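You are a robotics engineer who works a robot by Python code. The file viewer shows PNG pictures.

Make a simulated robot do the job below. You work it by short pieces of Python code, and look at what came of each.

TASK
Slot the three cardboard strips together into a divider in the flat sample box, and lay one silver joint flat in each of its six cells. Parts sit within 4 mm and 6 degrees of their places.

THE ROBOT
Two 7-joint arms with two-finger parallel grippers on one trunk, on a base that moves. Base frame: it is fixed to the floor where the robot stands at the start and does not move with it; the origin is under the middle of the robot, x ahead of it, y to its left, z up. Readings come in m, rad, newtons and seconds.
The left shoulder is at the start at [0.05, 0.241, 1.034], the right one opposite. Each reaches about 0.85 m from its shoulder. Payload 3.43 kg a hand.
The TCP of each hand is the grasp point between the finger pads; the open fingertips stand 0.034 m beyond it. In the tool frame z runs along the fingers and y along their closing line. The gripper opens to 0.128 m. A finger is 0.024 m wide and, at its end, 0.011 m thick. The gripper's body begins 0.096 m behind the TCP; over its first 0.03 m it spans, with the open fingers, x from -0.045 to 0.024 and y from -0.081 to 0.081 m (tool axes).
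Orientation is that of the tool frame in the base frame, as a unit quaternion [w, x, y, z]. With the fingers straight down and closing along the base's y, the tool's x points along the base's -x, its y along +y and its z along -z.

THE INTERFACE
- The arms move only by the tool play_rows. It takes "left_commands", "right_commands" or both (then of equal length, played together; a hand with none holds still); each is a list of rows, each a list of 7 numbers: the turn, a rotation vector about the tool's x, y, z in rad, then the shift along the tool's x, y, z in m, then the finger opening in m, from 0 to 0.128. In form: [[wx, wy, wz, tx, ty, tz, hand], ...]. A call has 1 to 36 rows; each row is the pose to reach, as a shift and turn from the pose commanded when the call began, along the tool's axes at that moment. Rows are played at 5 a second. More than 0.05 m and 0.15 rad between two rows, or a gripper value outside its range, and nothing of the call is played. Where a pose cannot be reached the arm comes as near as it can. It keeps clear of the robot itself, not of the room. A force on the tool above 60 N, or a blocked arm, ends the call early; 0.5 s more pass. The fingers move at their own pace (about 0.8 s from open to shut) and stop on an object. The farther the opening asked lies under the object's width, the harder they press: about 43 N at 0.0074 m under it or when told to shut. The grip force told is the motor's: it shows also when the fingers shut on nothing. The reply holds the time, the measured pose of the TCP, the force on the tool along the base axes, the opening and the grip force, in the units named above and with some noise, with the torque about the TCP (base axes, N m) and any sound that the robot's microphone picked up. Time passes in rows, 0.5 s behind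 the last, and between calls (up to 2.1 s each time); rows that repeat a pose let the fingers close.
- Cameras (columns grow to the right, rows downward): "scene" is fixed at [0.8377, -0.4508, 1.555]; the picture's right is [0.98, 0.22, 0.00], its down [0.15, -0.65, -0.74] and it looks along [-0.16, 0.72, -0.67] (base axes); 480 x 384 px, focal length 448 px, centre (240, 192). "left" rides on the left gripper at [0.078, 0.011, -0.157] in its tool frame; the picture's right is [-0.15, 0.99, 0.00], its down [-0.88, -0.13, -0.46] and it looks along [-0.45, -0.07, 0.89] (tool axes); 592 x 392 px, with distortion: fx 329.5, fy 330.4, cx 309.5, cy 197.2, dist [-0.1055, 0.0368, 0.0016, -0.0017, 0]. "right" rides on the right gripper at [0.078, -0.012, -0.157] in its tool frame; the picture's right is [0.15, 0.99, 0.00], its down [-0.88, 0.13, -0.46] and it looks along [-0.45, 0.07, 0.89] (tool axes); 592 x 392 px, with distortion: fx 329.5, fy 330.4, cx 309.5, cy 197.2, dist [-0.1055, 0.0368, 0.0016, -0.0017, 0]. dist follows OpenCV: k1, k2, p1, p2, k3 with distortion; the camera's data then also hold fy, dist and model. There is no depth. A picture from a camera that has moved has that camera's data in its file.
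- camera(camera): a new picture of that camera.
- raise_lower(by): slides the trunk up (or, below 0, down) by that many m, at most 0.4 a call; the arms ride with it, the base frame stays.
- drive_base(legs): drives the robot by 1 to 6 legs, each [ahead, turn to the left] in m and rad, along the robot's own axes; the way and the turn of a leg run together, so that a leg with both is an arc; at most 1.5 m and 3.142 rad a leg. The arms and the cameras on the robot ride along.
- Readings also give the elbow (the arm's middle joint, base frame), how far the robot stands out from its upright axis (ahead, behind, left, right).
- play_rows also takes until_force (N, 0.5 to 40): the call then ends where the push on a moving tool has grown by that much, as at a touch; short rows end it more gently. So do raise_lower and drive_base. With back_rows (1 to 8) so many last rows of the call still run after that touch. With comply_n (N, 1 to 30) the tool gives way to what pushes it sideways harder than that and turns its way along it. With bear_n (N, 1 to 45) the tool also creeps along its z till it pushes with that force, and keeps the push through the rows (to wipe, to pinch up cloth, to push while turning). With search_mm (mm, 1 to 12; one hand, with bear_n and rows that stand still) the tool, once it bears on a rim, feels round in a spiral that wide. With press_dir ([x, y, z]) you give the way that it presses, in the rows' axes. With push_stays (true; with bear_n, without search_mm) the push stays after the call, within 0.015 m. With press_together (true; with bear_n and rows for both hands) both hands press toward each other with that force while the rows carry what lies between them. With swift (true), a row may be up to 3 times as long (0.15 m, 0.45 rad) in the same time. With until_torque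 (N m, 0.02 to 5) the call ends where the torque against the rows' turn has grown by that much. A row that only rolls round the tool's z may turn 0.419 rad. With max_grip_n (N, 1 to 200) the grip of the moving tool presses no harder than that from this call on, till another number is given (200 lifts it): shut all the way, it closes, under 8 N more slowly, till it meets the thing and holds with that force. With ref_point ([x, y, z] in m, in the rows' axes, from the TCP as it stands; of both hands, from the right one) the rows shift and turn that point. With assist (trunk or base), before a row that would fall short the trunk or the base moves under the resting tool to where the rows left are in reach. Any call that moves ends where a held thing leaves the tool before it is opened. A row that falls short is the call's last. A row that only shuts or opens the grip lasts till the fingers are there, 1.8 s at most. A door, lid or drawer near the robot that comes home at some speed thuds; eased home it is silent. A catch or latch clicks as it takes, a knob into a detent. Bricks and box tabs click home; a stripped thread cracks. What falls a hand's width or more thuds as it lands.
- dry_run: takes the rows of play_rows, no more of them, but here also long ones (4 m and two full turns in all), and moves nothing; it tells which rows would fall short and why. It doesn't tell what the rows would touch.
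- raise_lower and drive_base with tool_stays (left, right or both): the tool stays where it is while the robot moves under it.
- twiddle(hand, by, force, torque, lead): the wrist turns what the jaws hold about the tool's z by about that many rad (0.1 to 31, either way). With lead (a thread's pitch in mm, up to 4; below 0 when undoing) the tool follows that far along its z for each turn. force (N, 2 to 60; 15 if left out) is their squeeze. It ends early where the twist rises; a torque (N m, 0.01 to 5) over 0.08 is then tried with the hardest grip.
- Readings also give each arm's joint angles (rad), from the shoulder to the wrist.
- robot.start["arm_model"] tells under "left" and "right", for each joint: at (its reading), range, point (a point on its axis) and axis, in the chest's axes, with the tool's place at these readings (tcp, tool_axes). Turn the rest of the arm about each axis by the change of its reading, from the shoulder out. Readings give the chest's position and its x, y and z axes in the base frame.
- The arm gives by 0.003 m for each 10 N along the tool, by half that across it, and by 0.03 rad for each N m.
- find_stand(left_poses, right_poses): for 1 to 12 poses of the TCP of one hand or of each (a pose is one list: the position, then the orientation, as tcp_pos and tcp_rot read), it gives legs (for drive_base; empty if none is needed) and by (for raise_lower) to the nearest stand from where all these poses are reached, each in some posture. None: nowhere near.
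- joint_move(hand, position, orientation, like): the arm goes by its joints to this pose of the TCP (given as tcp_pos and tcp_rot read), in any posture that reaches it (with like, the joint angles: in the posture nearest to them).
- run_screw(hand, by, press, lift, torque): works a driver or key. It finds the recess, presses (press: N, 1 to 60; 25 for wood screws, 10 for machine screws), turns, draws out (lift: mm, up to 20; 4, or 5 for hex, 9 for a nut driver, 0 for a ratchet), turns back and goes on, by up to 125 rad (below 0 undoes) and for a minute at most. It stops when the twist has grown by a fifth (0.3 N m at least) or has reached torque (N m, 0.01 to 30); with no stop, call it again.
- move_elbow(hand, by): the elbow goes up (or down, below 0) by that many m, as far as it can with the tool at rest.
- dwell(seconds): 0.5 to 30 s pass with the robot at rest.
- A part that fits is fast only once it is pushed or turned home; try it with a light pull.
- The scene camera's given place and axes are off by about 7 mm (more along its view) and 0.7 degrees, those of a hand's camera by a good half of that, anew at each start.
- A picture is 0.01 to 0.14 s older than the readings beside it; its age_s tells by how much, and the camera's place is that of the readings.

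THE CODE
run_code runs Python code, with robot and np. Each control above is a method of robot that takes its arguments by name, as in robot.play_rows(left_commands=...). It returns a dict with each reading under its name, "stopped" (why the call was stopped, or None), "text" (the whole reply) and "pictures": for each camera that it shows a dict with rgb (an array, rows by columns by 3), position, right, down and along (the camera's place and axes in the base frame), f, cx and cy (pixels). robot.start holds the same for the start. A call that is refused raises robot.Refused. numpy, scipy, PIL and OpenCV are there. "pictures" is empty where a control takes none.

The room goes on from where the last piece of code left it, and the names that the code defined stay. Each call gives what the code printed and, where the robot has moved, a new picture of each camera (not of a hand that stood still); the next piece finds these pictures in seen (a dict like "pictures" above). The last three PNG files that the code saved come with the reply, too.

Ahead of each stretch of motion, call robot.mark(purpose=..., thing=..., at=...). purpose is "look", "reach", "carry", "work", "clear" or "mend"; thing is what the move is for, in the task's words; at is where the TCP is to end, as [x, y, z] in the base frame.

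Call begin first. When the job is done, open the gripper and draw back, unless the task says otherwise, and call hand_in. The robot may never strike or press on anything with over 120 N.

Request:
begin()

```text
The code runs in /workdir/runs/start0.
time_s: 0.0
left_tcp_pos: [0.3372, 0.2811, 1.1303]
left_tcp_rot: [0.0, 0.001, 1.0, 0.0]
left_wrist_force: [0.7, 0.2, 0.2]
left_moment: [0.02, -0.01, 0.02]
left_grip_width: 0.128
left_finger_force: 0.1
left_joint angles: [-0.136, 2.417, 0.726, 1.656, -0.648, 1.843, -2.531]
left_elbow: [0.0975, 0.438, 1.2705]
right_tcp_pos: [0.4365, -0.056, 1.0378]
right_tcp_rot: [0.0, 0.001, 1.0, 0.0]
right_wrist_force: [0.2, 0.1, 0.3]
right_moment: [-0.01, -0.04, 0.0]
right_grip_width: 0.1281
right_finger_force: 0.0
right_joint angles: [1.909, 0.269, -1.255, 1.405, -1.286, 2.011, -1.888]
right_elbow: [0.3341, -0.3055, 1.1393]
trunk travel left (down, up): [-0.205, 0.196]
robot x, y, heading: [-0.0034, 0.0, 0.002]
stands out: [0.482, 0.28, 0.511, 0.374]
chest position: [-0.0011, 0.0001, 1.0329]
chest axes: [[1.0, 0.0, 0.0], [0.0, 1.0, 0.0], [0.0, 0.0, 1.0]]
at 0 s; pictures: scene, right, left
```

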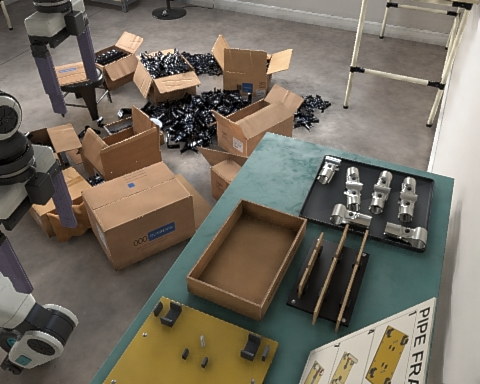

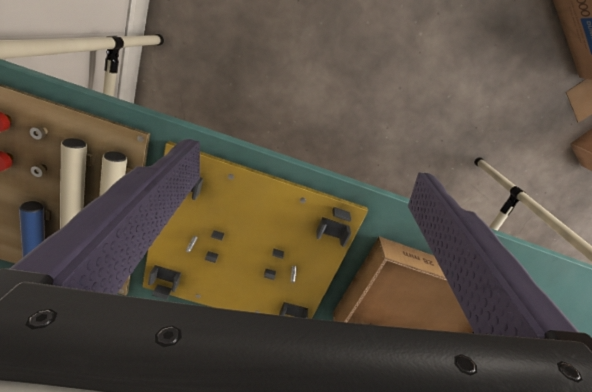

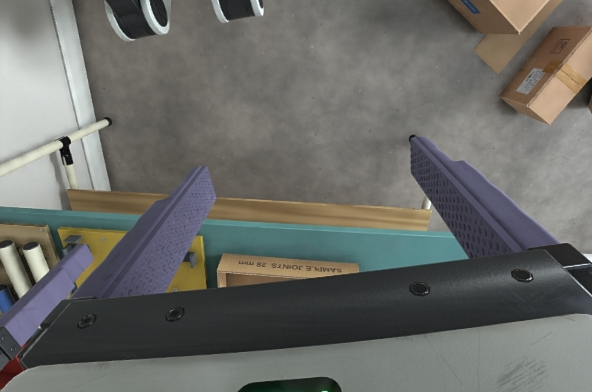

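```python
from PIL import Image
import cv2
print(robot.start.keys())
for k,p in robot.start['pictures'].items():
    print(k,{a:(b if a!='rgb' else b.shape) for a,b in p.items()})
print(robot.start['arm_model'])
def crop(p,box,s,name):
    im=p['rgb'] if isinstance(p,dict) else p
    I=Image.fromarray(np.asarray(im).astype(np.uint8)).crop(box)
    I=I.resize((int(I.width*s),int(I.height*s)),Image.BICUBIC); I.save(name)
ims=[robot.camera(camera='scene') for i in range(8)]
print(ims[0]['text'])
S=ims[0]['pictures']['scene']
avg=np.mean([np.asarray(i['pictures']['scene']['rgb'],float) for i in ims],0)
crop(avg,(170,130,460,350),5,'a.png')
crop(avg,(280,140,445,340),7,'b.png')
```

```text
dict_keys(['stopped', 'text', 'time_s', 'left_tcp_pos', 'left_tcp_rot', 'left_wrist_force', 'left_moment', 'left_grip_width', 'left_finger_force', 'left_joint angles', 'left_elbow', 'right_tcp_pos', 'right_tcp_rot', 'right_wrist_force', 'right_moment', 'right_grip_width', 'right_finger_force', 'right_joint angles', 'right_elbow', 'trunk travel left (down, up)', 'robot x, y, heading', 'stands out', 'chest position', 'chest axes', 'pictures', 'arm_model'])
scene {'position': array([ 0.8377, -0.4508,  1.555 ]), 'right': array([0.9751, 0.222 , 0.    ]), 'down': array([ 0.1491, -0.6549, -0.7408]), 'along': array([-0.1644,  0.7223, -0.6717]), 'f': 447.8, 'cx': 240.0, 'cy': 192.0, 'age_s': 0.046, 'rgb': (384, 480, 3)}
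right {'position': array([ 0.3585, -0.0676,  1.195 ]), 'right': array([-1.470e-01,  9.891e-01, -6.000e-04]), 'down': array([0.8804, 0.1311, 0.4558]), 'along': array([ 0.4509,  0.0665, -0.8901]), 'f': 329.5, 'cx': 309.5, 'cy': 197.2, 'fy': 330.4, 'dist': array([-0.1055,  0.0368,  0.0016, -0.0017,  0.    ]), 'model': 'radial', 'age_s': 0.02, 'rgb': (392, 592, 3)}
left {'position': array([0.2591, 0.2943, 1.2866]), 'right': array([ 1.467e-01,  9.892e-01, -2.000e-04]), 'down': array([ 0.8805, -0.1305,  0.4556]), 'along': array([ 0.4507, -0.0671, -0.8901]), 'f': 329.5, 'cx': 309.5, 'cy': 197.2, 'fy': 330.4, 'dist': array([-0.1055,  0.0368,  0.0016, -0.0017,  0.    ]), 'model': 'radial', 'age_s': 0.048, 'rgb': (392, 592, 3)}
{'left': {'at': [-0.13544, 2.4178, 0.72623, 1.65684, -0.64682, 1.84377, -2.53055], 'range': [[-1.15192, 2.96706], [-0.40143, 2.56563], [-2.56563, 2.56563], [0.03491, 2.51327], [-2.86234, 2.86234], [-2.00713, 2.00713], [-3.00197, 3.00197]], 'point': [[0.05, 0.1767, 0.0], [0.05, 0.2411, 0.0], [0.0594, 0.3027, 0.0691], [0.0974, 0.4365, 0.2369], [0.1765, 0.3958, 0.2781], [0.3374, 0.283, 0.3331], [0.3374, 0.283, 0.2781]], 'axis': [[0.0, -1.0, 0.0], [0.9908, 0.0, -0.1351], [-0.1012, -0.6622, -0.7425], [0.591, 0.5603, -0.5803], [-0.7886, 0.5526, -0.2697], [0.5738, 0.819, 0.0001], [0.0, -0.0001, 1.0]], 'slides': [False, False, False, False, False, False, False], 'tcp': [0.3374, 0.2831, 0.0971], 'tool_axes': [[-1.0, 0.0001, 0.0], [0.0001, 1.0, 0.0001], [0.0, 0.0001, -1.0]]}, 'right': {'at': [1.90974, 0.2693, -1.25402, 1.40551, -1.28631, 2.00992, -1.88845], 'range': [[-1.15192, 2.96706], [-0.40143, 2.56563], [-2.56563, 2.56563], [0.03491, 2.51327], [-2.86234, 2.86234], [-2.00713, 2.00713], [-3.00197, 3.00197]], 'point': [[0.05, -0.1768, 0.0], [0.05, -0.2412, 0.0], [0.1345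, -0.2659, 0.0298], [0.3345, -0.3053, 0.1069], [0.3791, -0.231, 0.1528], [0.4368, -0.0556, 0.2396], [0.4368, -0.0556, 0.1846]], 'axis': [[0.0, -1.0, 0.0], [0.3325, 0.0, -0.9431], [0.9091, -0.266, 0.3205], [-0.3941, -0.3002, 0.8686], [0.2825, 0.8598, 0.4254], [-0.95, 0.3122, 0.0], [0.0001, 0.0002, -1.0]], 'slides': [False, False, False, False, False, False, False], 'tcp': [0.4368, -0.0556, 0.0036], 'tool_axes': [[-1.0, -0.0002, -0.0001], [-0.0002, 1.0, 0.0002], [0.0001, 0.0002, -1.0]]}}
taken
at 0 s; pictures: a.png, b.png
```

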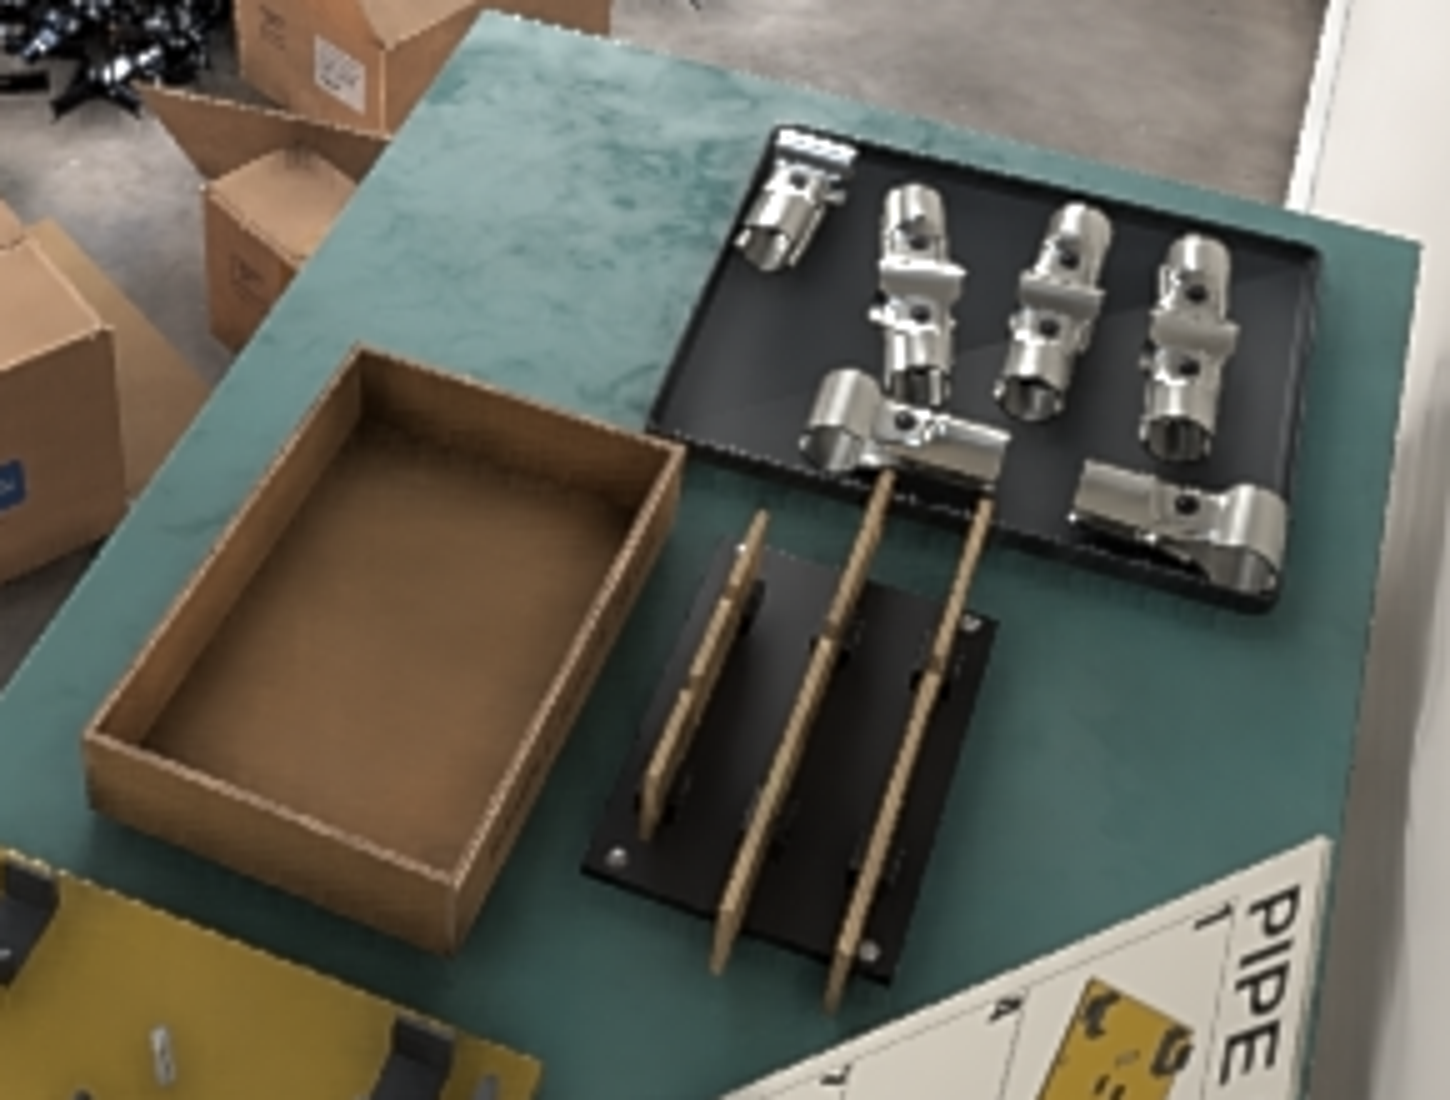

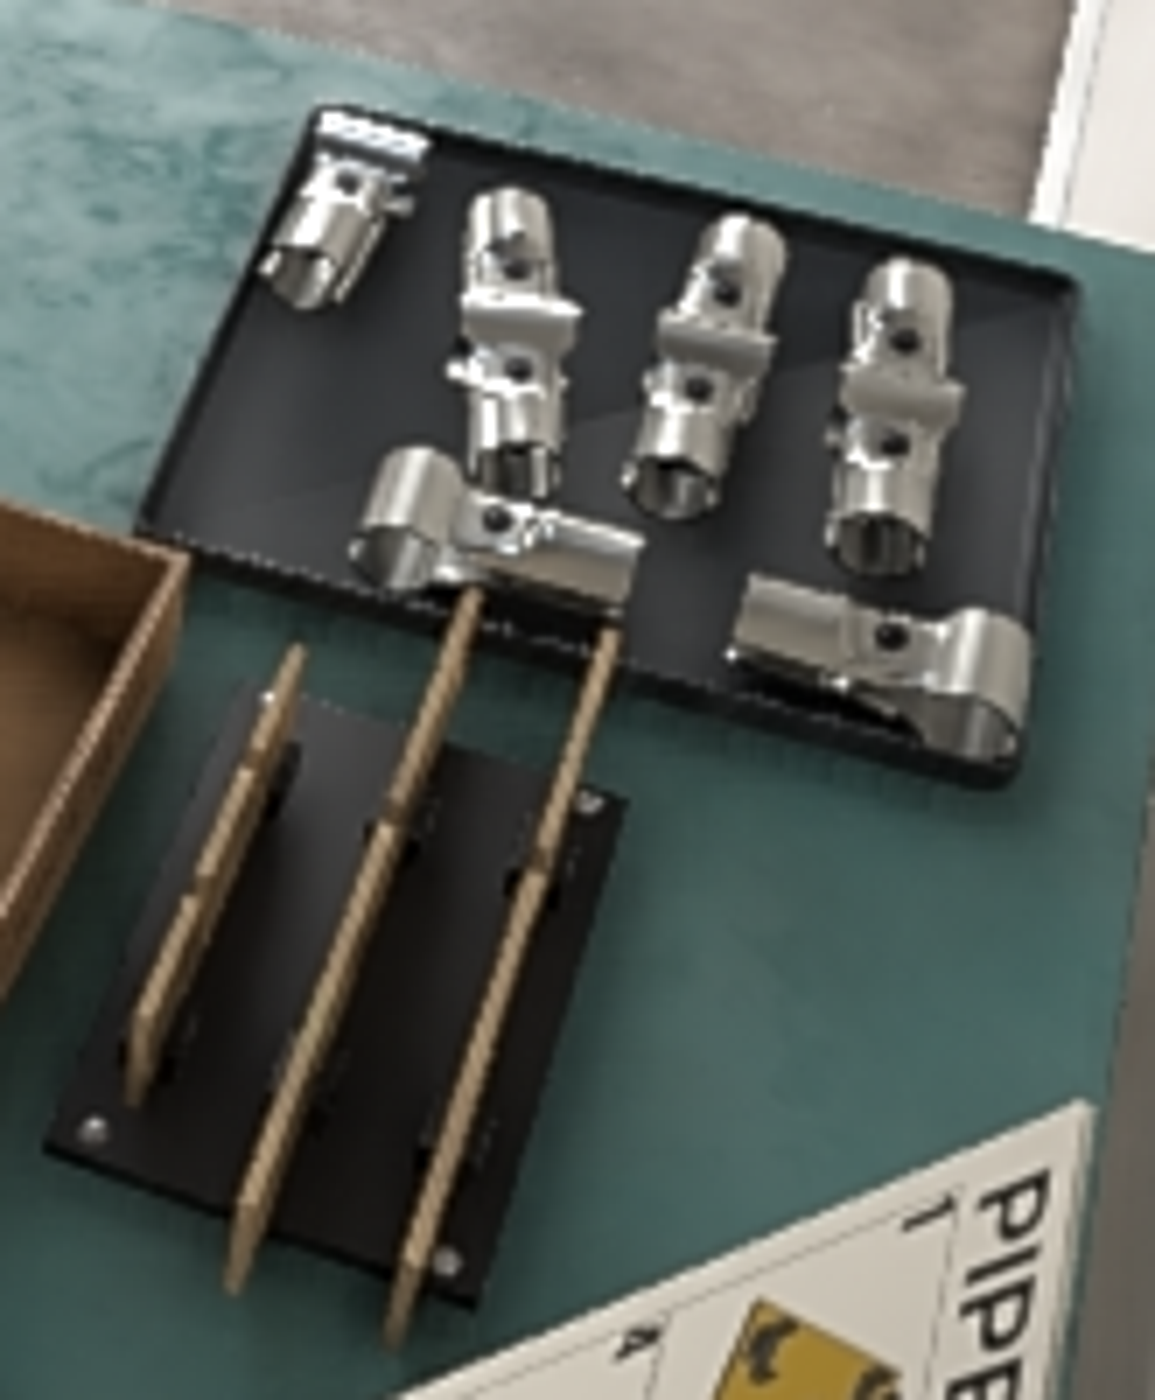

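```python
def grab(cam,n=6):
    ims=[robot.camera(camera=cam)['pictures'][cam] for i in range(n)]
    p=dict(ims[-1]); p['rgb']=np.mean([np.asarray(i['rgb'],float) for i in ims],0)
    for k in ['position','right','down','along']:
        p[k]=np.mean([i[k] for i in ims],0)
    return p
S0=grab('scene',12);L0=grab('left');R0=grab('right')
crop(L0,(170,220,400,320),6,'a.png')
crop(R0,(290,180,520,350),6,'b.png')
crop(S0,(280,215,380,335),11,'c.png')
print(ims[0].keys())
```

```text
dict_keys(['stopped', 'text', 'taken', 'pictures'])
at 0 s; pictures: a.png, b.png, c.png
```

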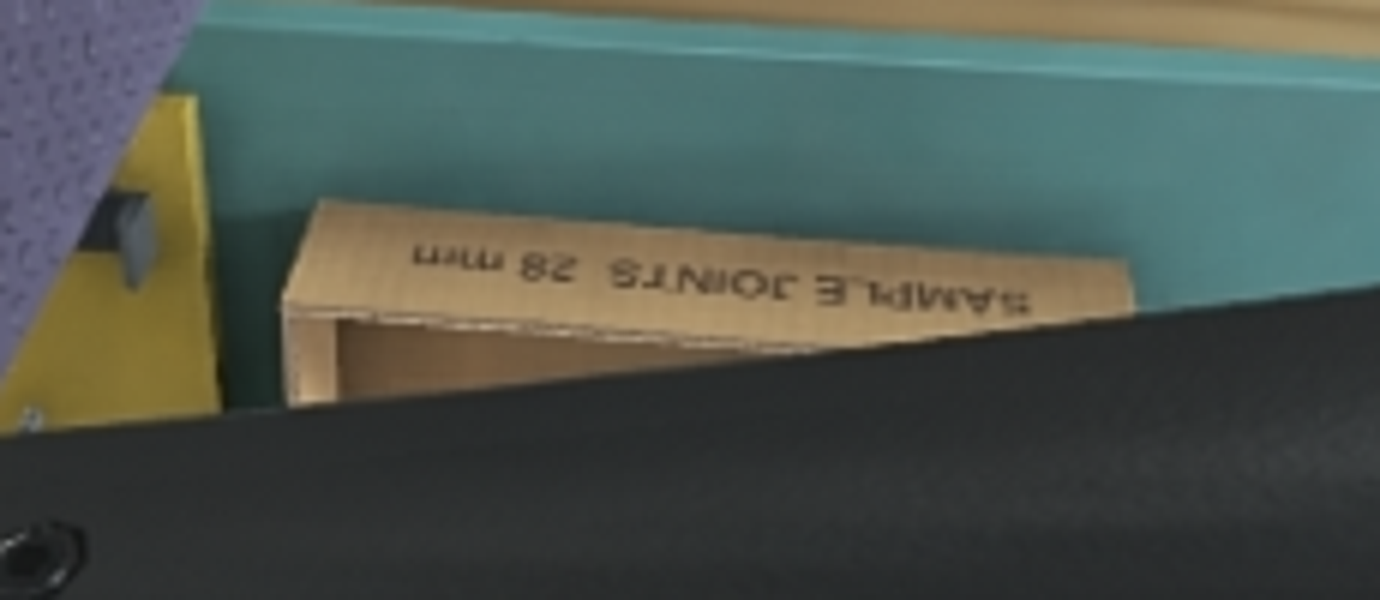

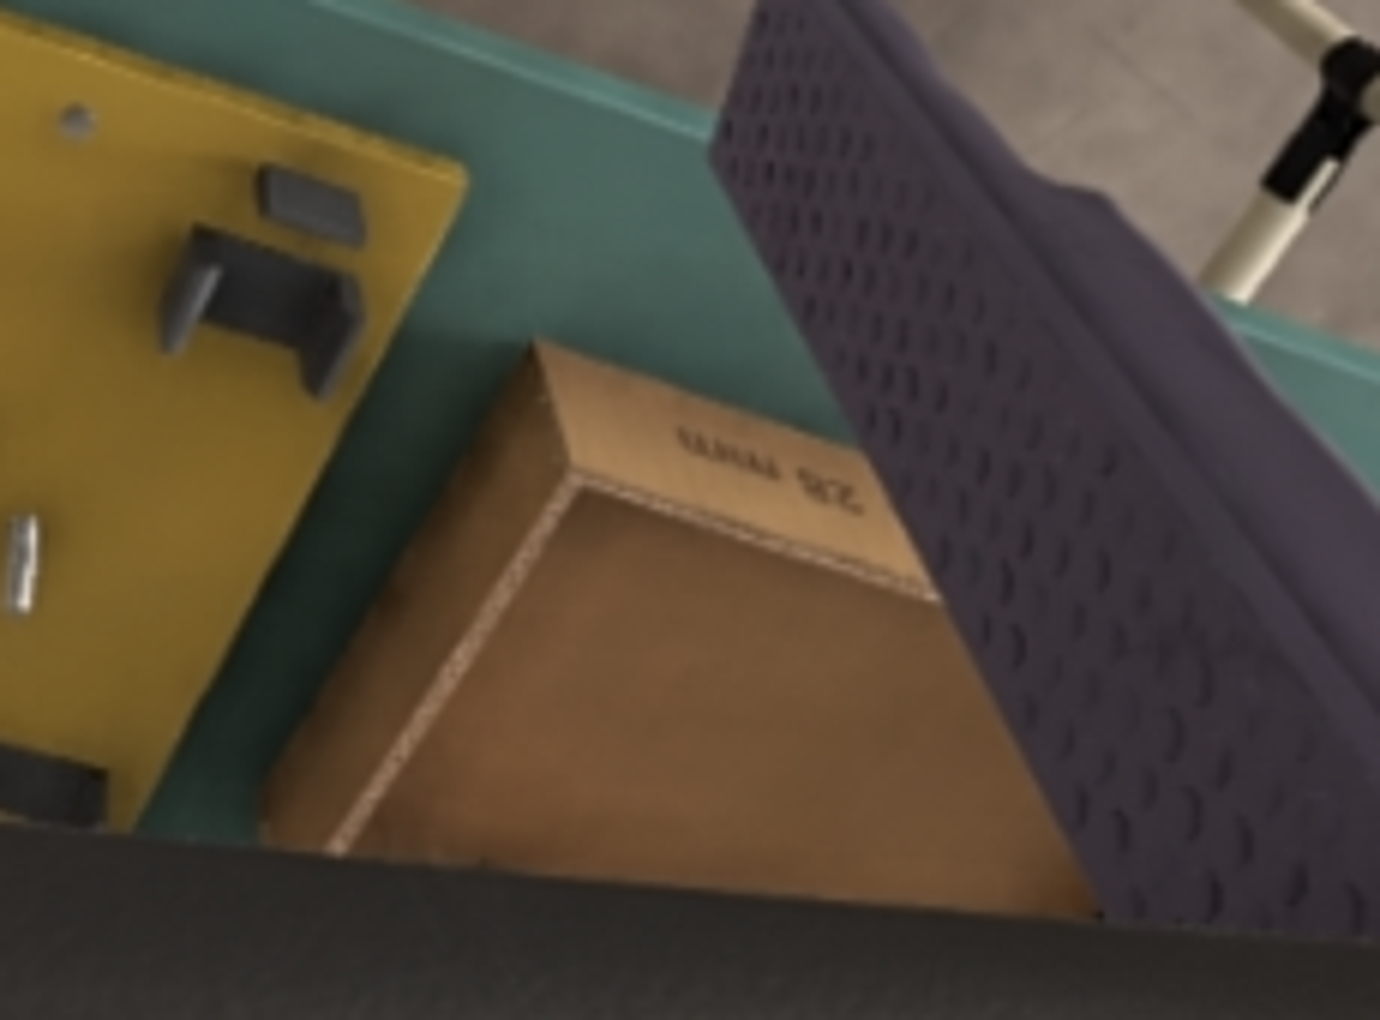

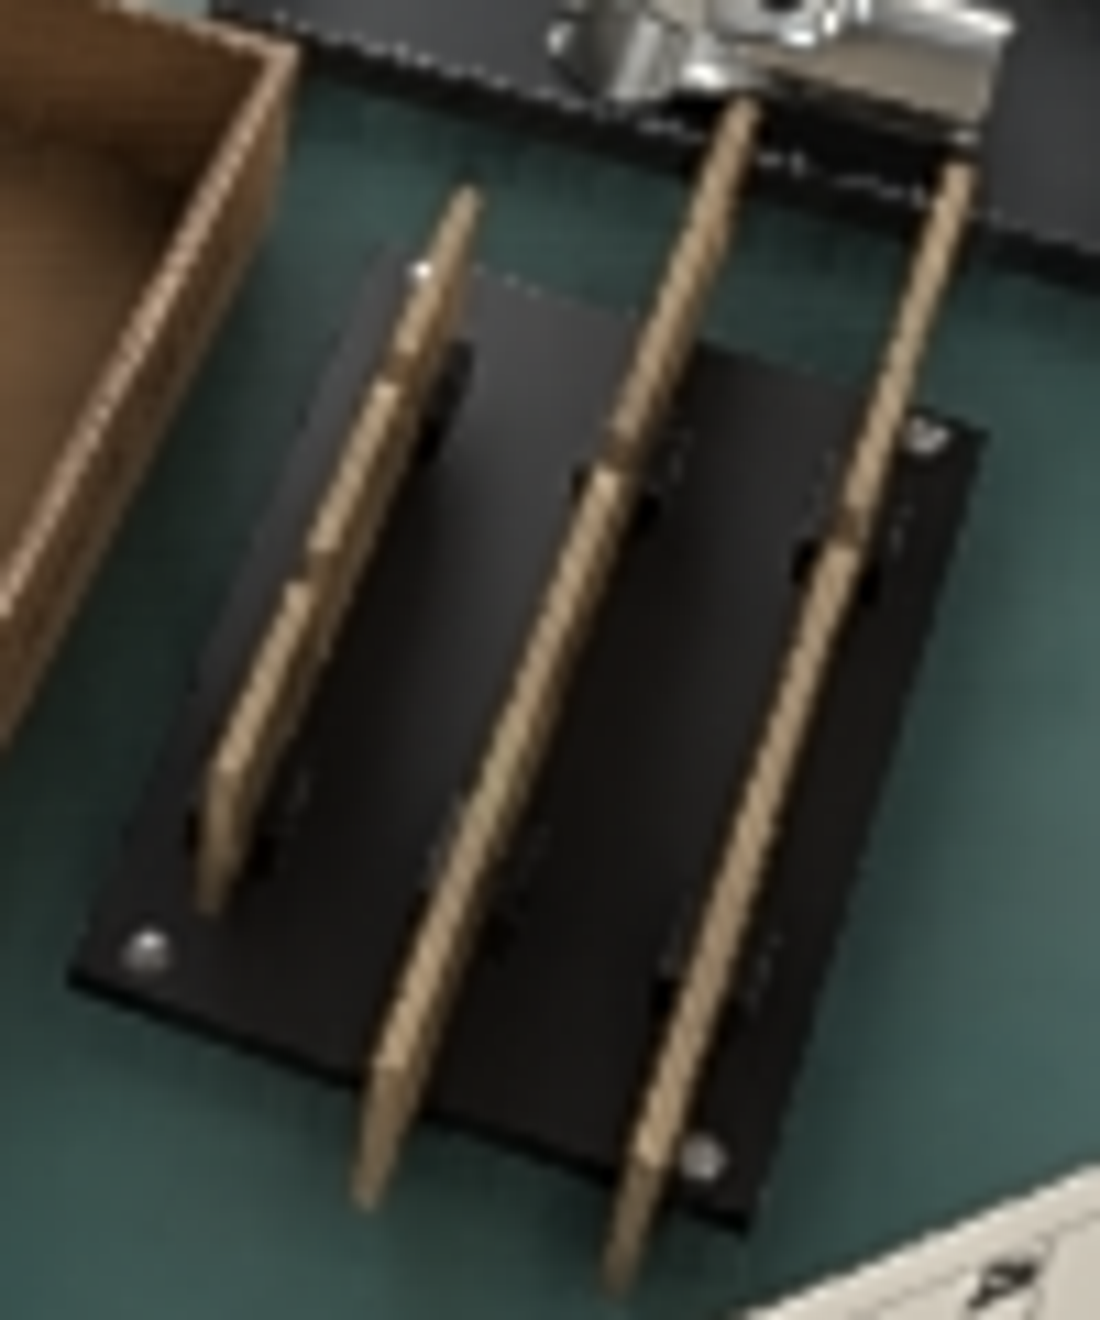

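```python
from scipy.spatial.transform import Rotation as Rot
def ray(p,u,v):
    if 'dist' in p:
        K=np.array([[p['f'],0,p['cx']],[0,p['fy'],p['cy']],[0,0,1]])
        x,y=cv2.undistortPointsIter(np.array([[[u,v]]],float),K,np.array(p['dist']),None,None,(3,100,1e-9))[0,0]
    else:
        x,y=(u-p['cx'])/p['f'],(v-p['cy'])/p['f']
    d=np.array(p['along'])+x*np.array(p['right'])+y*np.array(p['down'])
    return np.array(p['position']),d/np.linalg.norm(d)
def proj(p,P):
    P=np.atleast_2d(P)-p['position']
    c=np.stack([P@p['right'],P@p['down'],P@p['along']],1)
    x=c[:,0]/c[:,2];y=c[:,1]/c[:,2]
    if 'dist' in p:
        k1,k2,p1,p2,k3=p['dist'];r2=x*x+y*y
        xd=x*(1+k1*r2+k2*r2*r2)+2*p1*x*y+p2*(r2+2*x*x); yd=y*(1+k1*r2+k2*r2*r2)+p1*(r2+2*y*y)+2*p2*x*y
        return np.stack([p['f']*xd+p['cx'],p['fy']*yd+p['cy']],1)
    return np.stack([p['f']*x+p['cx'],p['f']*y+p['cy']],1)
def tri(rs):
    A=np.zeros((3,3));b=np.zeros(3)
    for o,d in rs:
        M=np.eye(3)-np.outer(d,d);A+=M;b+=M@o
    P=np.linalg.solve(A,b)
    return P,[np.linalg.norm(np.cross(P-o,d)) for o,d in rs]
def onz(p,u,v,z):
    o,d=ray(p,u,v);return o+d*(z-o[2])/d[2]
def uv(x,y,box,s): return (box[0]+x/s-0.5,box[1]+y/s-0.5)
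np.set_printoptions(precision=4,suppress=True,linewidth=160)
sA=lambda x,y:uv(x,y,(170,130),5)
lA=lambda x,y:uv(x,y,(170,220),6)
rA=lambda x,y:uv(x,y,(290,180),6)
print('top near right',tri([ray(S0,*sA(82,737)),ray(L0,*lA(283,303)),ray(R0,*rA(570,470))]))
print('bot near right',tri([ray(S0,*sA(90,808)),ray(L0,*lA(322,200)),ray(R0,*rA(535,340))]))
print('yellow',tri([ray(S0,162,296),ray(L0,*lA(192,100)),ray(R0,*rA(465,180))]))
```

```text
top near right (array([0.6136, 0.0707, 0.8276]), [np.float64(0.009253496926075591), np.float64(0.0034327252238299877), np.float64(0.008955009959108225)])
bot near right (array([0.6125, 0.0716, 0.7772]), [np.float64(0.008958890264141138), np.float64(0.002851156947491425), np.float64(0.00829490082999467)])
yellow (array([0.5672, 0.0434, 0.7823]), [np.float64(0.007906815519604813), np.float64(0.0032507578969520373), np.float64(0.007830279757120188)])
at 0 s; pictures: none, as the robot has not moved
```

```python
print(tri([ray(L0,*lA(283,303)),ray(R0,*rA(570,470))]),tri([ray(L0,*lA(322,200)),ray(R0,*rA(535,340))]))
zt=0.78
for n,(x,y),z in [('box',(82,737),.05),('box',(455,885),.05),('box',(686,447),.05),('box',(358,345),.05),('boxb',(455,955),0),('boxb',(90,808),0),
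 ('s1',(765,512),.05),('s1',(651,775),.05),('l1',(888,472),.05),('l1',(727,910),.05),('l2',(985,502),.05),('l2',(845,952),.05),
 ('tray',(778,125),.01),('tray',(1322,250),.01),('tray',(1275,600),.01),('tray',(648,425),.01),
 ('j1',(797,183),.03),('j2',(920,272),.035),('j3',(1060,293),.035),('j4',(1195,330),.035),('j5',(905,422),.03),('j6',(1187,505),.03),
 ('tab',(480,10),0),('tab',(1420,243),0),('tab',(1330,830),0),('tab',(0,690),0)]:
    print(n,onz(S0,*sA(x,y),zt+z))
crop(S0,(0,0,480,384),3,'a.png')
crop(L0,(0,0,592,392),2.4,'b.png')
crop(R0,(0,0,592,392),2.4,'c.png')
```

```text
(array([0.6147, 0.0748, 0.8309]), [np.float64(0.004760304566063199), np.float64(0.0047603045660631945)]) (array([0.6133, 0.0755, 0.7809]), [np.float64(0.004075439983783847), np.float64(0.004075439983783795)])
box [0.611  0.0592 0.83  ]
box [0.769  0.0249 0.83  ]
box [0.8274 0.274  0.83  ]
box [0.6679 0.307  0.83  ]
boxb [0.7702 0.0264 0.78  ]
boxb [0.6098 0.0605 0.78  ]
s1 [0.8657 0.2419 0.83  ]
s1 [0.8345 0.0913 0.83  ]
l1 [0.9172 0.2785 0.83  ]
l1 [0.8698 0.0368 0.83  ]
l2 [0.9598 0.2694 0.83  ]
l2 [0.9138 0.0286 0.83  ]
tray [0.8483 0.5773 0.79  ]
tray [1.1358 0.5324 0.79  ]
tray [1.0936 0.2771 0.79  ]
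tray [0.8073 0.3247 0.79  ]
j1 [0.8621 0.502  0.81  ]
j2 [0.9277 0.4377 0.815 ]
j3 [0.9961 0.437  0.815 ]
j4 [1.0602 0.4238 0.815 ]
j5 [0.9256 0.3333 0.81  ]
j6 [1.0523 0.3077 0.81  ]
tab [0.6628 0.6656 0.78  ]
tab [1.1912 0.5629 0.78  ]
tab [1.1096 0.1632 0.78  ]
tab [0.5529 0.1105 0.78  ]
at 0 s; pictures: a.png, b.png, c.png
```

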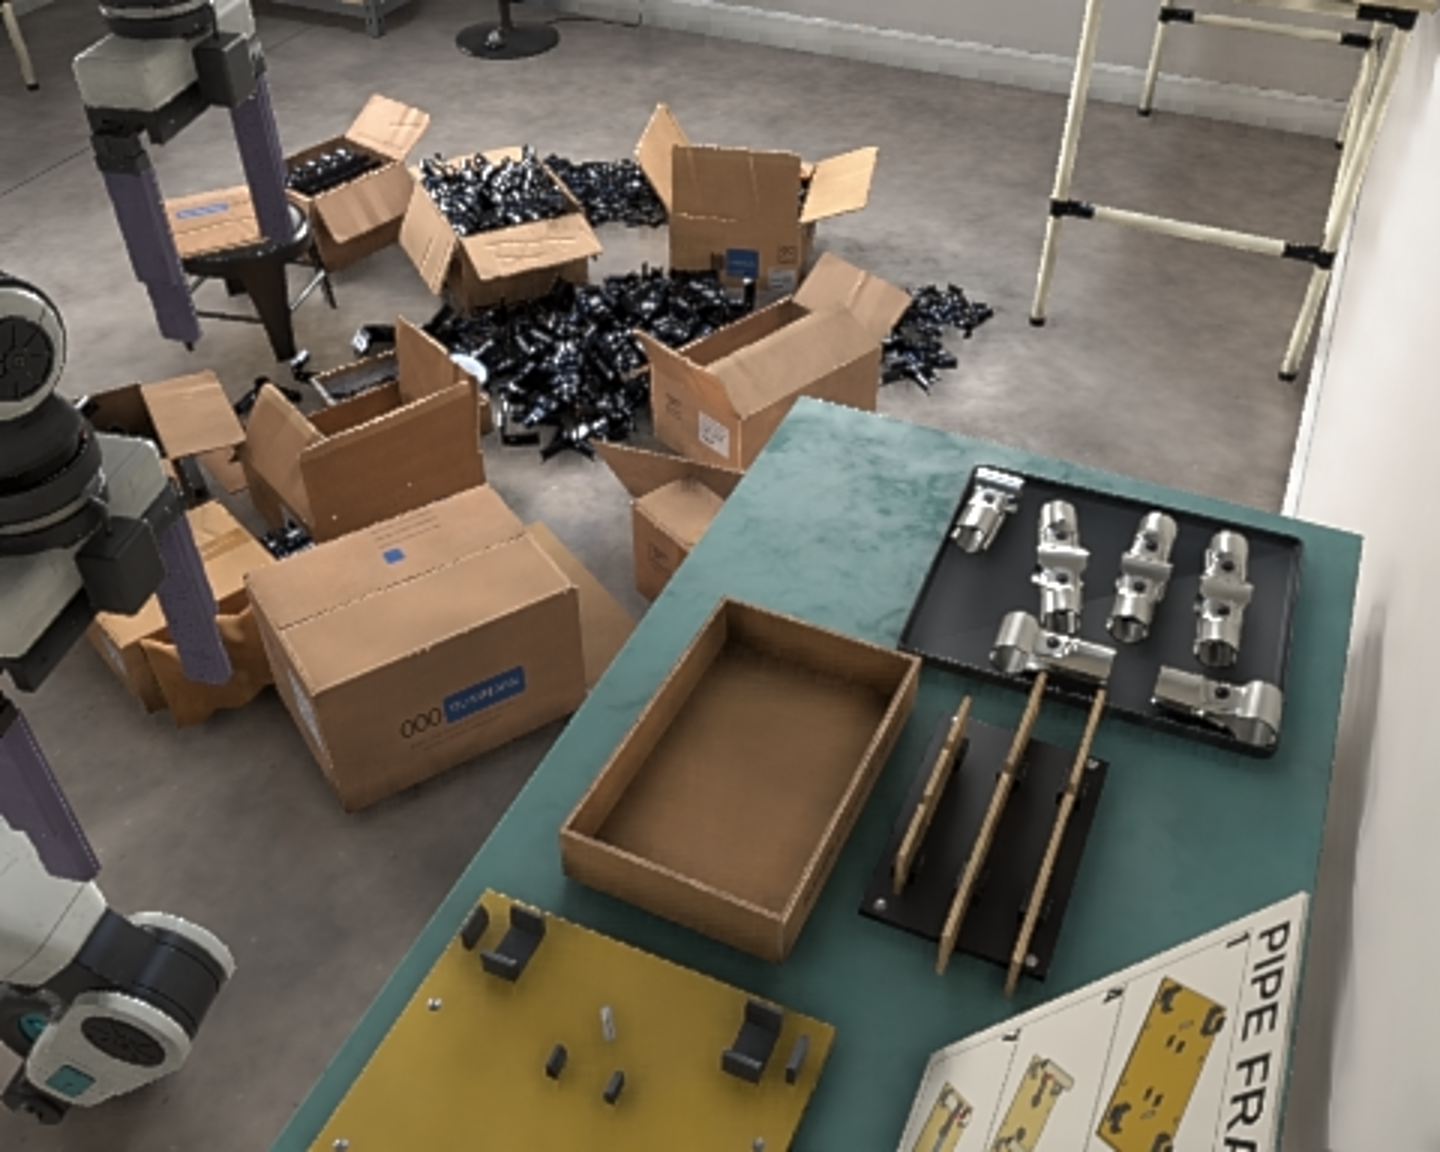

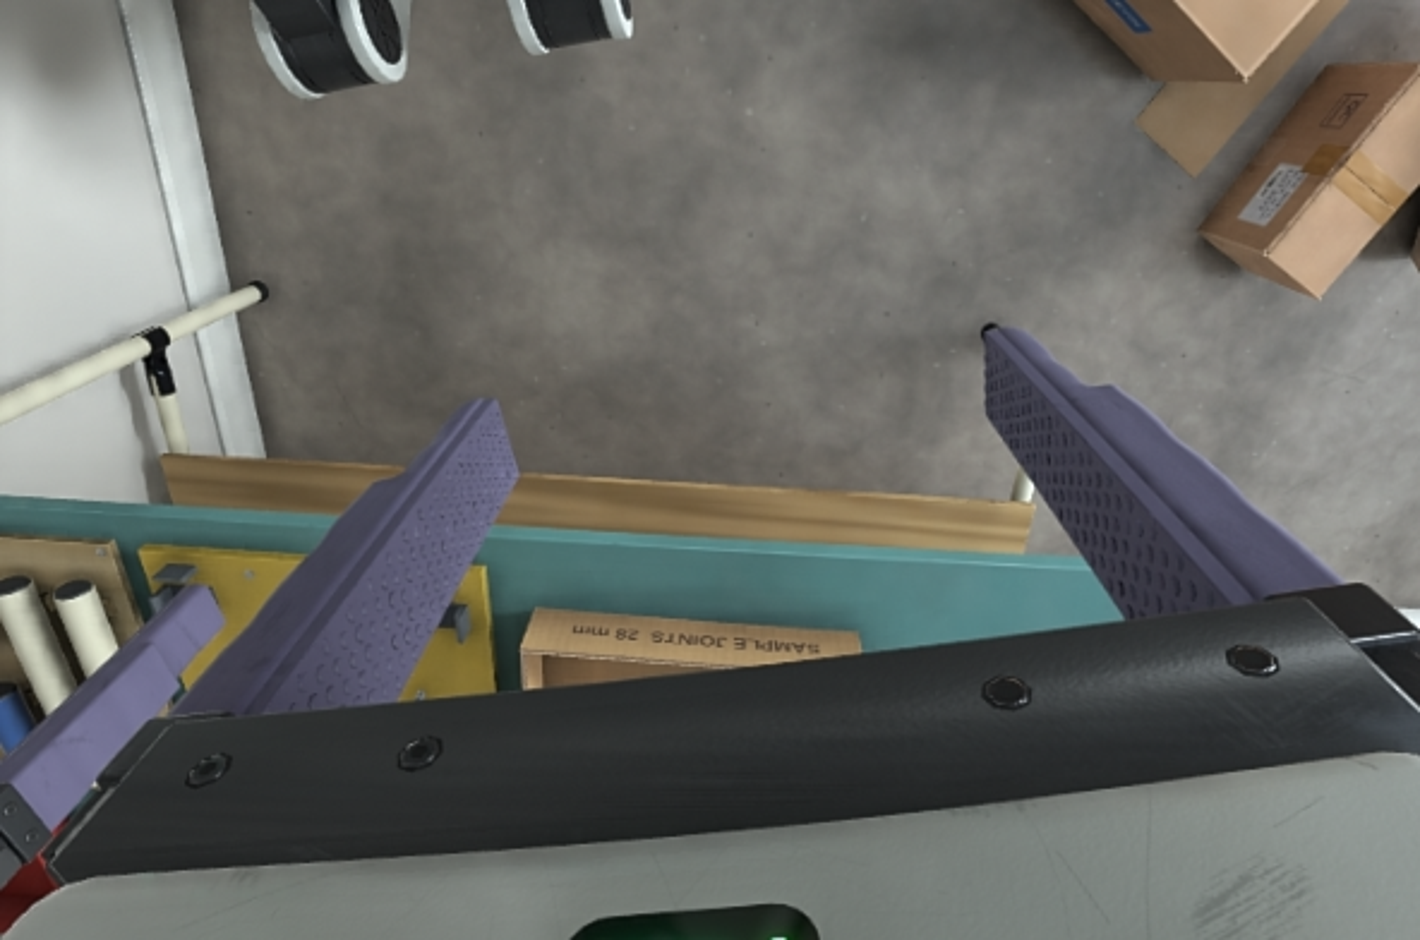

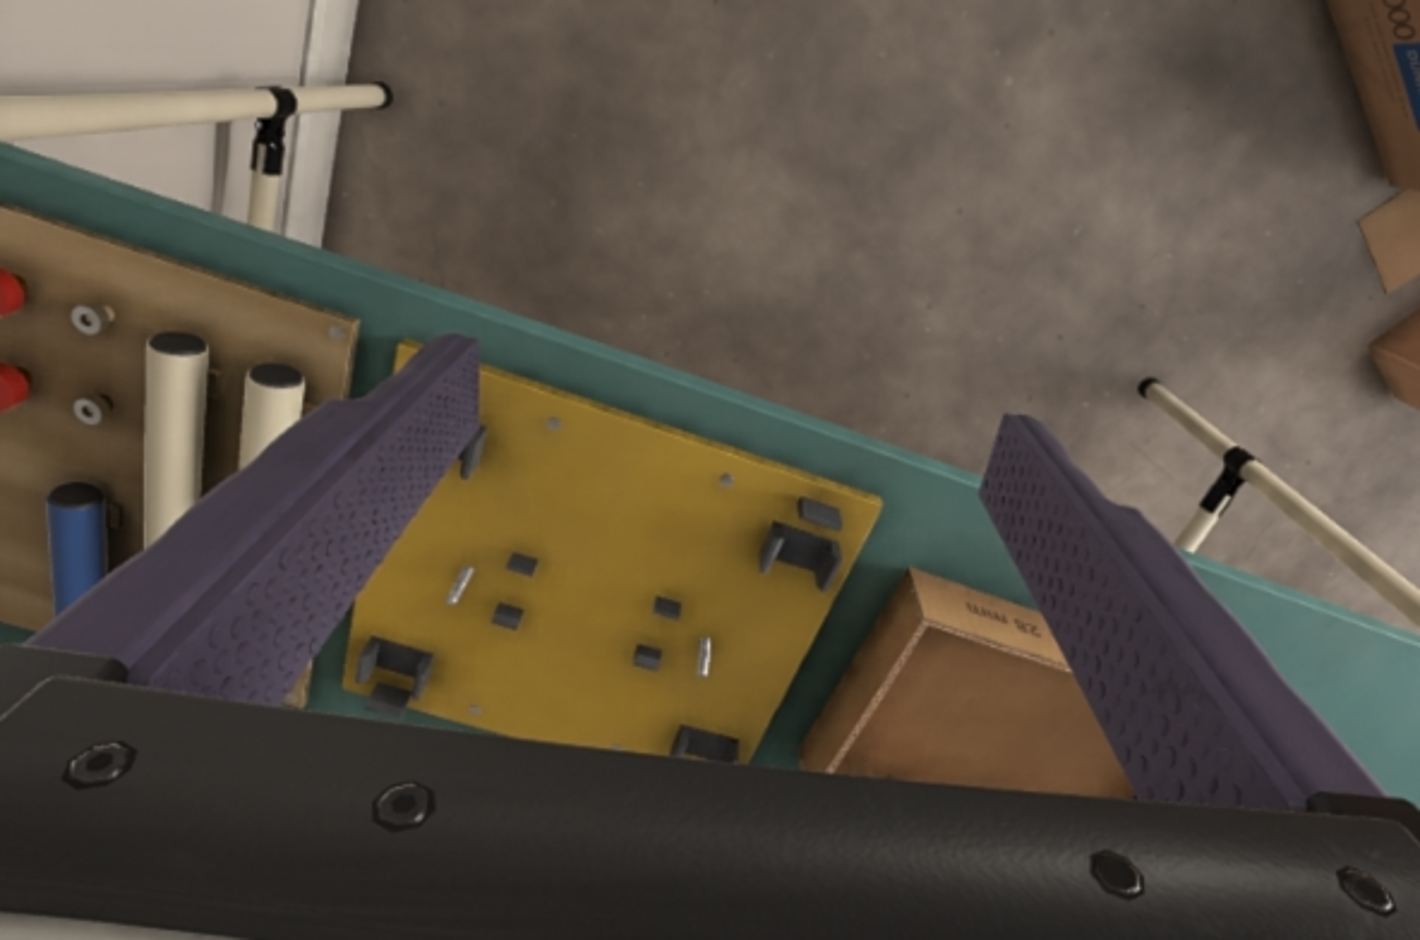

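```python
th=np.arctan2(-(0.6628-0.5529),0.6656-0.1105);print(th)
def T(P):
    P=np.array(P);c,s=np.cos(th),np.sin(th);return np.array([c*P[0]+s*P[1],-s*P[0]+c*P[1],P[2]])
def Ti(P):
    P=np.array(P);c,s=np.cos(th),np.sin(th);return np.array([c*P[0]-s*P[1],s*P[0]+c*P[1],P[2]])
f=lambda x,y:(x/2.4-.5,y/2.4-.5)
g=lambda x,y:(x/3-.5,y/3-.5)
for a,b in [((990,330),(1147,387)),((262,292),(387,95))]:
    P,e=tri([ray(L0,*f(*a)),ray(R0,*f(*b))]);print('foot',P,T(P),e,T(onz(L0,*f(*a),0)))
for z in [0.15,0.2,0.25,0.3,0.35,0.4]:
    print(z,'shelf',T(onz(L0,*f(162,453),z)),T(onz(L0,*f(1035,503),z)),'knee',onz(L0,*f(310,98),z),onz(L0,*f(540,54),z),onz(L0,*f(630,36),z),onz(S0,*g(235,970),z))
print('edge',T(onz(L0,*f(0,495),.78)),T(onz(L0,*f(1080,557),.78)),T(onz(R0,*f(600,345),.78)))
print('poster',T(onz(S0,*g(930,1055),.78)),T(onz(S0,*g(930,1055),.8)))
for z in [.8,.85,.9,.95,1,1.05,1.1]: print(z,T(onz(S0,*g(1305,892),z)),T(onz(S0,*g(930,1055),z)))
print('floorboxes',T(onz(L0,*f(1245,80),.3)),T(onz(L0,*f(1150,80),0)),T(onz(L0,*f(1195,175),0)),T(onz(L0,*f(1138,122),0)),T(onz(L0,*f(1200,232),0)),T(onz(S0,*g(350,810),0)),T(onz(S0,*g(585,690),0)))
for n,(x,y),z in [('box',(82,737),.05),('box',(455,885),.05),('box',(686,447),.05),('box',(358,345),.05),
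 ('s1',(765,512),.05),('s1',(651,775),.05),('l1',(888,472),.05),('l1',(727,910),.05),('l2',(985,502),.05),('l2',(845,952),.05),
 ('j1',(797,183),.03),('j2',(920,272),.035),('j3',(1060,293),.035),('j4',(1195,330),.035),('j5',(905,422),.03),('j6',(1187,505),.03),('tab',(1420,243),0)]:
    print(n,T(onz(S0,*sA(x,y),zt+z)))
```

```text
-0.19545475685244731
foot [0.6977 0.647  0.0149] [0.5588 0.7702 0.0149] [np.float64(0.002694543488391056), np.float64(0.002694543488391286)] [0.5604 0.774  0.    ]
foot [ 0.4471 -0.5692 -0.0148] [ 0.5491 -0.4715 -0.0148] [np.float64(0.002425997111513358), np.float64(0.0024259971115133954)] [ 0.5472 -0.4611  0.    ]
0.15 shelf [ 0.7835 -0.6047  0.15  ] [0.8077 0.8552 0.15  ] knee [ 0.1839 -0.2867  0.15  ] [0.1865 0.0361 0.15  ] [0.1845 0.1567 0.15  ] [0.0879 0.262  0.15  ]
0.2 shelf [ 0.7577 -0.5632  0.2   ] [0.7808 0.8325 0.2   ] knee [ 0.1872 -0.2612  0.2   ] [0.1897 0.0475 0.2   ] [0.1878 0.1628 0.2   ] [0.1146 0.2366 0.2   ]
0.25 shelf [ 0.7319 -0.5217  0.25  ] [0.754  0.8098 0.25  ] knee [ 0.1905 -0.2356  0.25  ] [0.1929 0.0588 0.25  ] [0.1911 0.1688 0.25  ] [0.1413 0.2112 0.25  ]
0.3 shelf [ 0.7061 -0.4802  0.3   ] [0.7271 0.7871 0.3   ] knee [ 0.1938 -0.2101  0.3   ] [0.1961 0.0702 0.3   ] [0.1944 0.1749 0.3   ] [0.168  0.1859 0.3   ]
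0.35 shelf [ 0.6803 -0.4387  0.35  ] [0.7002 0.7644 0.35  ] knee [ 0.1971 -0.1845  0.35  ] [0.1993 0.0815 0.35  ] [0.1977 0.1809 0.35  ] [0.1946 0.1605 0.35  ]
0.4 shelf [ 0.6545 -0.3972  0.4   ] [0.6734 0.7417 0.4   ] knee [ 0.2004 -0.1589  0.4   ] [0.2025 0.0929 0.4   ] [0.2009 0.187  0.4   ] [0.2213 0.1351 0.4   ]
edge [ 0.5009 -0.227   0.78  ] [0.515  0.6158 0.78  ] [ 0.5167 -0.0263  0.78  ]
poster [0.8574 0.1529 0.78  ] [0.8588 0.1418 0.8   ]
0.8 [1.0515 0.3546 0.8   ] [0.8588 0.1418 0.8   ]
0.85 [1.0421 0.3126 0.85  ] [0.8621 0.1139 0.85  ]
0.9 [1.0327 0.2706 0.9   ] [0.8655 0.086  0.9   ]
0.95 [1.0233 0.2286 0.95  ] [0.8688 0.0581 0.95  ]
1 [1.0139 0.1866 1.    ] [0.8721 0.0302 1.    ]
1.05 [1.0044 0.1446 1.05  ] [0.8755 0.0023 1.05  ]
1.1 [0.995  0.1026 1.1   ] [ 0.8788 -0.0256  1.1   ]
floorboxes [0.1534 0.9269 0.3   ] [0.1534 0.9551 0.    ] [0.2843 1.0643 0.    ] [0.2143 0.9506 0.    ] [0.3718 1.0981 0.    ] [-0.0759  0.6105  0.    ] [0.1221 0.9579 0.    ]
box [0.5879 0.1767 0.83  ]
box [0.7495 0.1738 0.83  ]
box [0.7584 0.4295 0.83  ]
box [0.5956 0.4309 0.83  ]
s1 [0.8023 0.4054 0.83  ]
s1 [0.8009 0.2516 0.83  ]
l1 [0.8456 0.4513 0.83  ]
l1 [0.8461 0.205  0.83  ]
l2 [0.8892 0.4507 0.83  ]
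l2 [0.8908 0.2055 0.83  ]
j1 [0.7481 0.6599 0.81  ]
j2 [0.825  0.6095 0.815 ]
j3 [0.8923 0.6222 0.815 ]
j4 [0.9577 0.6216 0.815 ]
j5 [0.8432 0.5067 0.81  ]
j6 [0.9725 0.5062 0.81  ]
tab [1.0592 0.7835 0.78  ]
at 0 s; pictures: none, as the robot has not moved
```

```python
from scipy.optimize import least_squares
AM=robot.start['arm_model']
def fk(h,q,full=False):
    m=AM[h];R=np.eye(3);t=np.zeros(3);pts=[]
    for i in range(7):
        a=np.array(m['axis'][i]);a=a/np.linalg.norm(a);p=np.array(m['point'][i])
        pts.append(R@p+t)
        Ri=Rot.from_rotvec(a*(q[i]-m['at'][i])).as_matrix()
        t=t+R@(p-Ri@p);R=R@Ri
    P=R@np.array(m['tcp'])+t;Q=R@np.array(m['tool_axes']).T
    return (P,Q,pts) if full else (P,Q)
for q4 in [0.035,0.2,0.4,0.6,0.8,1.0]:
    q=list(AM['left']['at']);q[3]=q4;_,_,p=fk('left',q,True);print(q4,np.linalg.norm(p[5]-p[1]))
print(fk('left',np.zeros(7),True))
def Rz(a): return Rot.from_rotvec([0,0,a]).as_matrix()
def Ry(a): return Rot.from_rotvec([0,a,0]).as_matrix()
def Rx(a): return Rot.from_rotvec([a,0,0]).as_matrix()
D0=np.diag([-1.,1,-1])
def down(yaw,lean=0): # yaw in table frame; lean about tool y
    return Rz(th+yaw)@D0@Ry(lean)
def q_of(R):
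    x,y,z,w=Rot.from_matrix(R).as_quat();return [w,x,y,z]
def R_of(q): return Rot.from_quat([q[1],q[2],q[3],q[0]]).as_matrix()
pose=lambda P,R:[float(v) for v in list(P)+q_of(R)]
Lp=[pose(Ti([0.9725,0.506,0.82]),down(0)),pose(Ti([0.958,0.62,0.82]),down(-np.pi/2)),pose(Ti([0.89,0.33,0.84]),down(-np.pi/2)),pose(Ti([0.62,0.25,0.82]),down(-np.pi/2))]
Rp=[pose(Ti([0.67,0.335,0.84]),down(0))]
print(robot.find_stand(left_poses=Lp,right_poses=Rp)['text'])
print(robot.find_stand(left_poses=Lp[2:],right_poses=Rp)['text'])
```

```text
0.035 0.6107181065435541
0.2 0.611051080307041
0.4 0.605885451706696
0.6 0.5946677101451592
0.8 0.5775100379848838
1.0 0.554584034837398
(array([ 0.0499,  0.2412, -0.8461]), array([[-1.    ,  0.0002, -0.    ],
       [ 0.0002,  1.    ,  0.0001],
       [ 0.    ,  0.0001, -1.    ]]), [array([0.05  , 0.1767, 0.    ]), array([0.05  , 0.2411, 0.    ]), array([ 0.05  ,  0.2411, -0.093 ]), array([ 0.0699,  0.2411, -0.3101]), array([ 0.05  ,  0.241 , -0.4061]), array([ 0.05  ,  0.2411, -0.6101]), array([ 0.05  ,  0.2411, -0.6651])])
legs: [[0.0, 0.541], [0.4373, 0.0], [0.0, -1.065]]
by: 0.0
legs: [[0.0, 0.38], [0.4039, 0.0], [0.0, -0.642]]
by: 0.0
at 0 s; pictures: scene
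```

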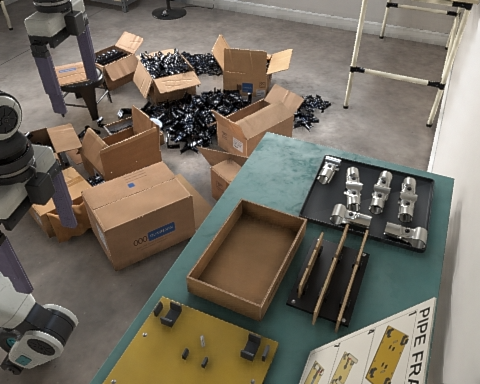

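```python
def sim(legs,s=(-0.0034,0,0.002)):
    x,y,h=s;out=[]
    for d,a in legs:
        for i in range(50):
            x+=d/50*np.cos(h+a/100);y+=d/50*np.sin(h+a/100);h+=a/50;out.append((x,y,h))
    return np.array(out)
tg=Ti([0.235,0.34,0])
def mk(v): return [[0.08,v[0]],[v[1],0.0],[0.16,th-0.002-v[0]]]
v=least_squares(lambda v:sim(mk(v))[-1,:2]-tg[:2],[1,0.2]).x
legs=[[float(a),float(b)] for a,b in mk(v)];print(legs)
o=sim(legs)
print(max(T([x+np.cos(h)*a-np.sin(h)*b,y+np.sin(h)*a+np.cos(h)*b,0])[0] for x,y,h in o for a,b in [(0.19,-0.2),(0.19,0.2)]))
def st(r):
    print('stopped',r['stopped'])
    print(r['text'])
robot.mark(purpose='reach',thing='cardboard strips',at=[float(a) for a in Ti([0.235+0.34,0.34+0.28,1.13])])
r=robot.drive_base(legs=legs);st(r)
crop(grab('scene',3),(0,0,480,384),3,'a.png')
```

```text
[[0.08, 1.07539583019511], [0.21000020499858993, 0.0], [0.16, -1.2728505870475575]]
0.4390005341579932
stopped None
time_s: 7.5
left_tcp_pos: [0.6852, 0.5038, 1.1301]
left_tcp_rot: [-0.001, 0.091, 0.996, 0.0]
left_wrist_force: [-0.7, -0.5, 0.7]
left_moment: [-0.01, 0.01, -0.01]
left_grip_width: 0.128
left_finger_force: 0.0
left_joint angles: [-0.136, 2.419, 0.726, 1.656, -0.648, 1.845, -2.531]
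left_elbow: [0.4767, 0.6979, 1.2723]
right_tcp_pos: [0.7206, 0.1526, 1.0374]
right_tcp_rot: [0.0, 0.091, 0.996, 0.001]
right_wrist_force: [0.1, 0.5, 0.2]
right_moment: [-0.02, -0.01, 0.0]
right_grip_width: 0.1281
right_finger_force: 0.1
right_joint angles: [1.909, 0.271, -1.253, 1.405, -1.286, 2.011, -1.888]
right_elbow: [0.5742, -0.0734, 1.1403]
trunk travel left (down, up): [-0.205, 0.196]
robot x, y, heading: [0.3016, 0.2876, -0.18]
stands out: [0.482, 0.28, 0.511, 0.374]
chest position: [0.3007, 0.2871, 1.034]
chest axes: [[0.9832, -0.1828, 0.0003], [0.1828, 0.9832, -0.0002], [-0.0003, 0.0002, 1.0]]
at 8 s; pictures: scene, right, left, a.png
```

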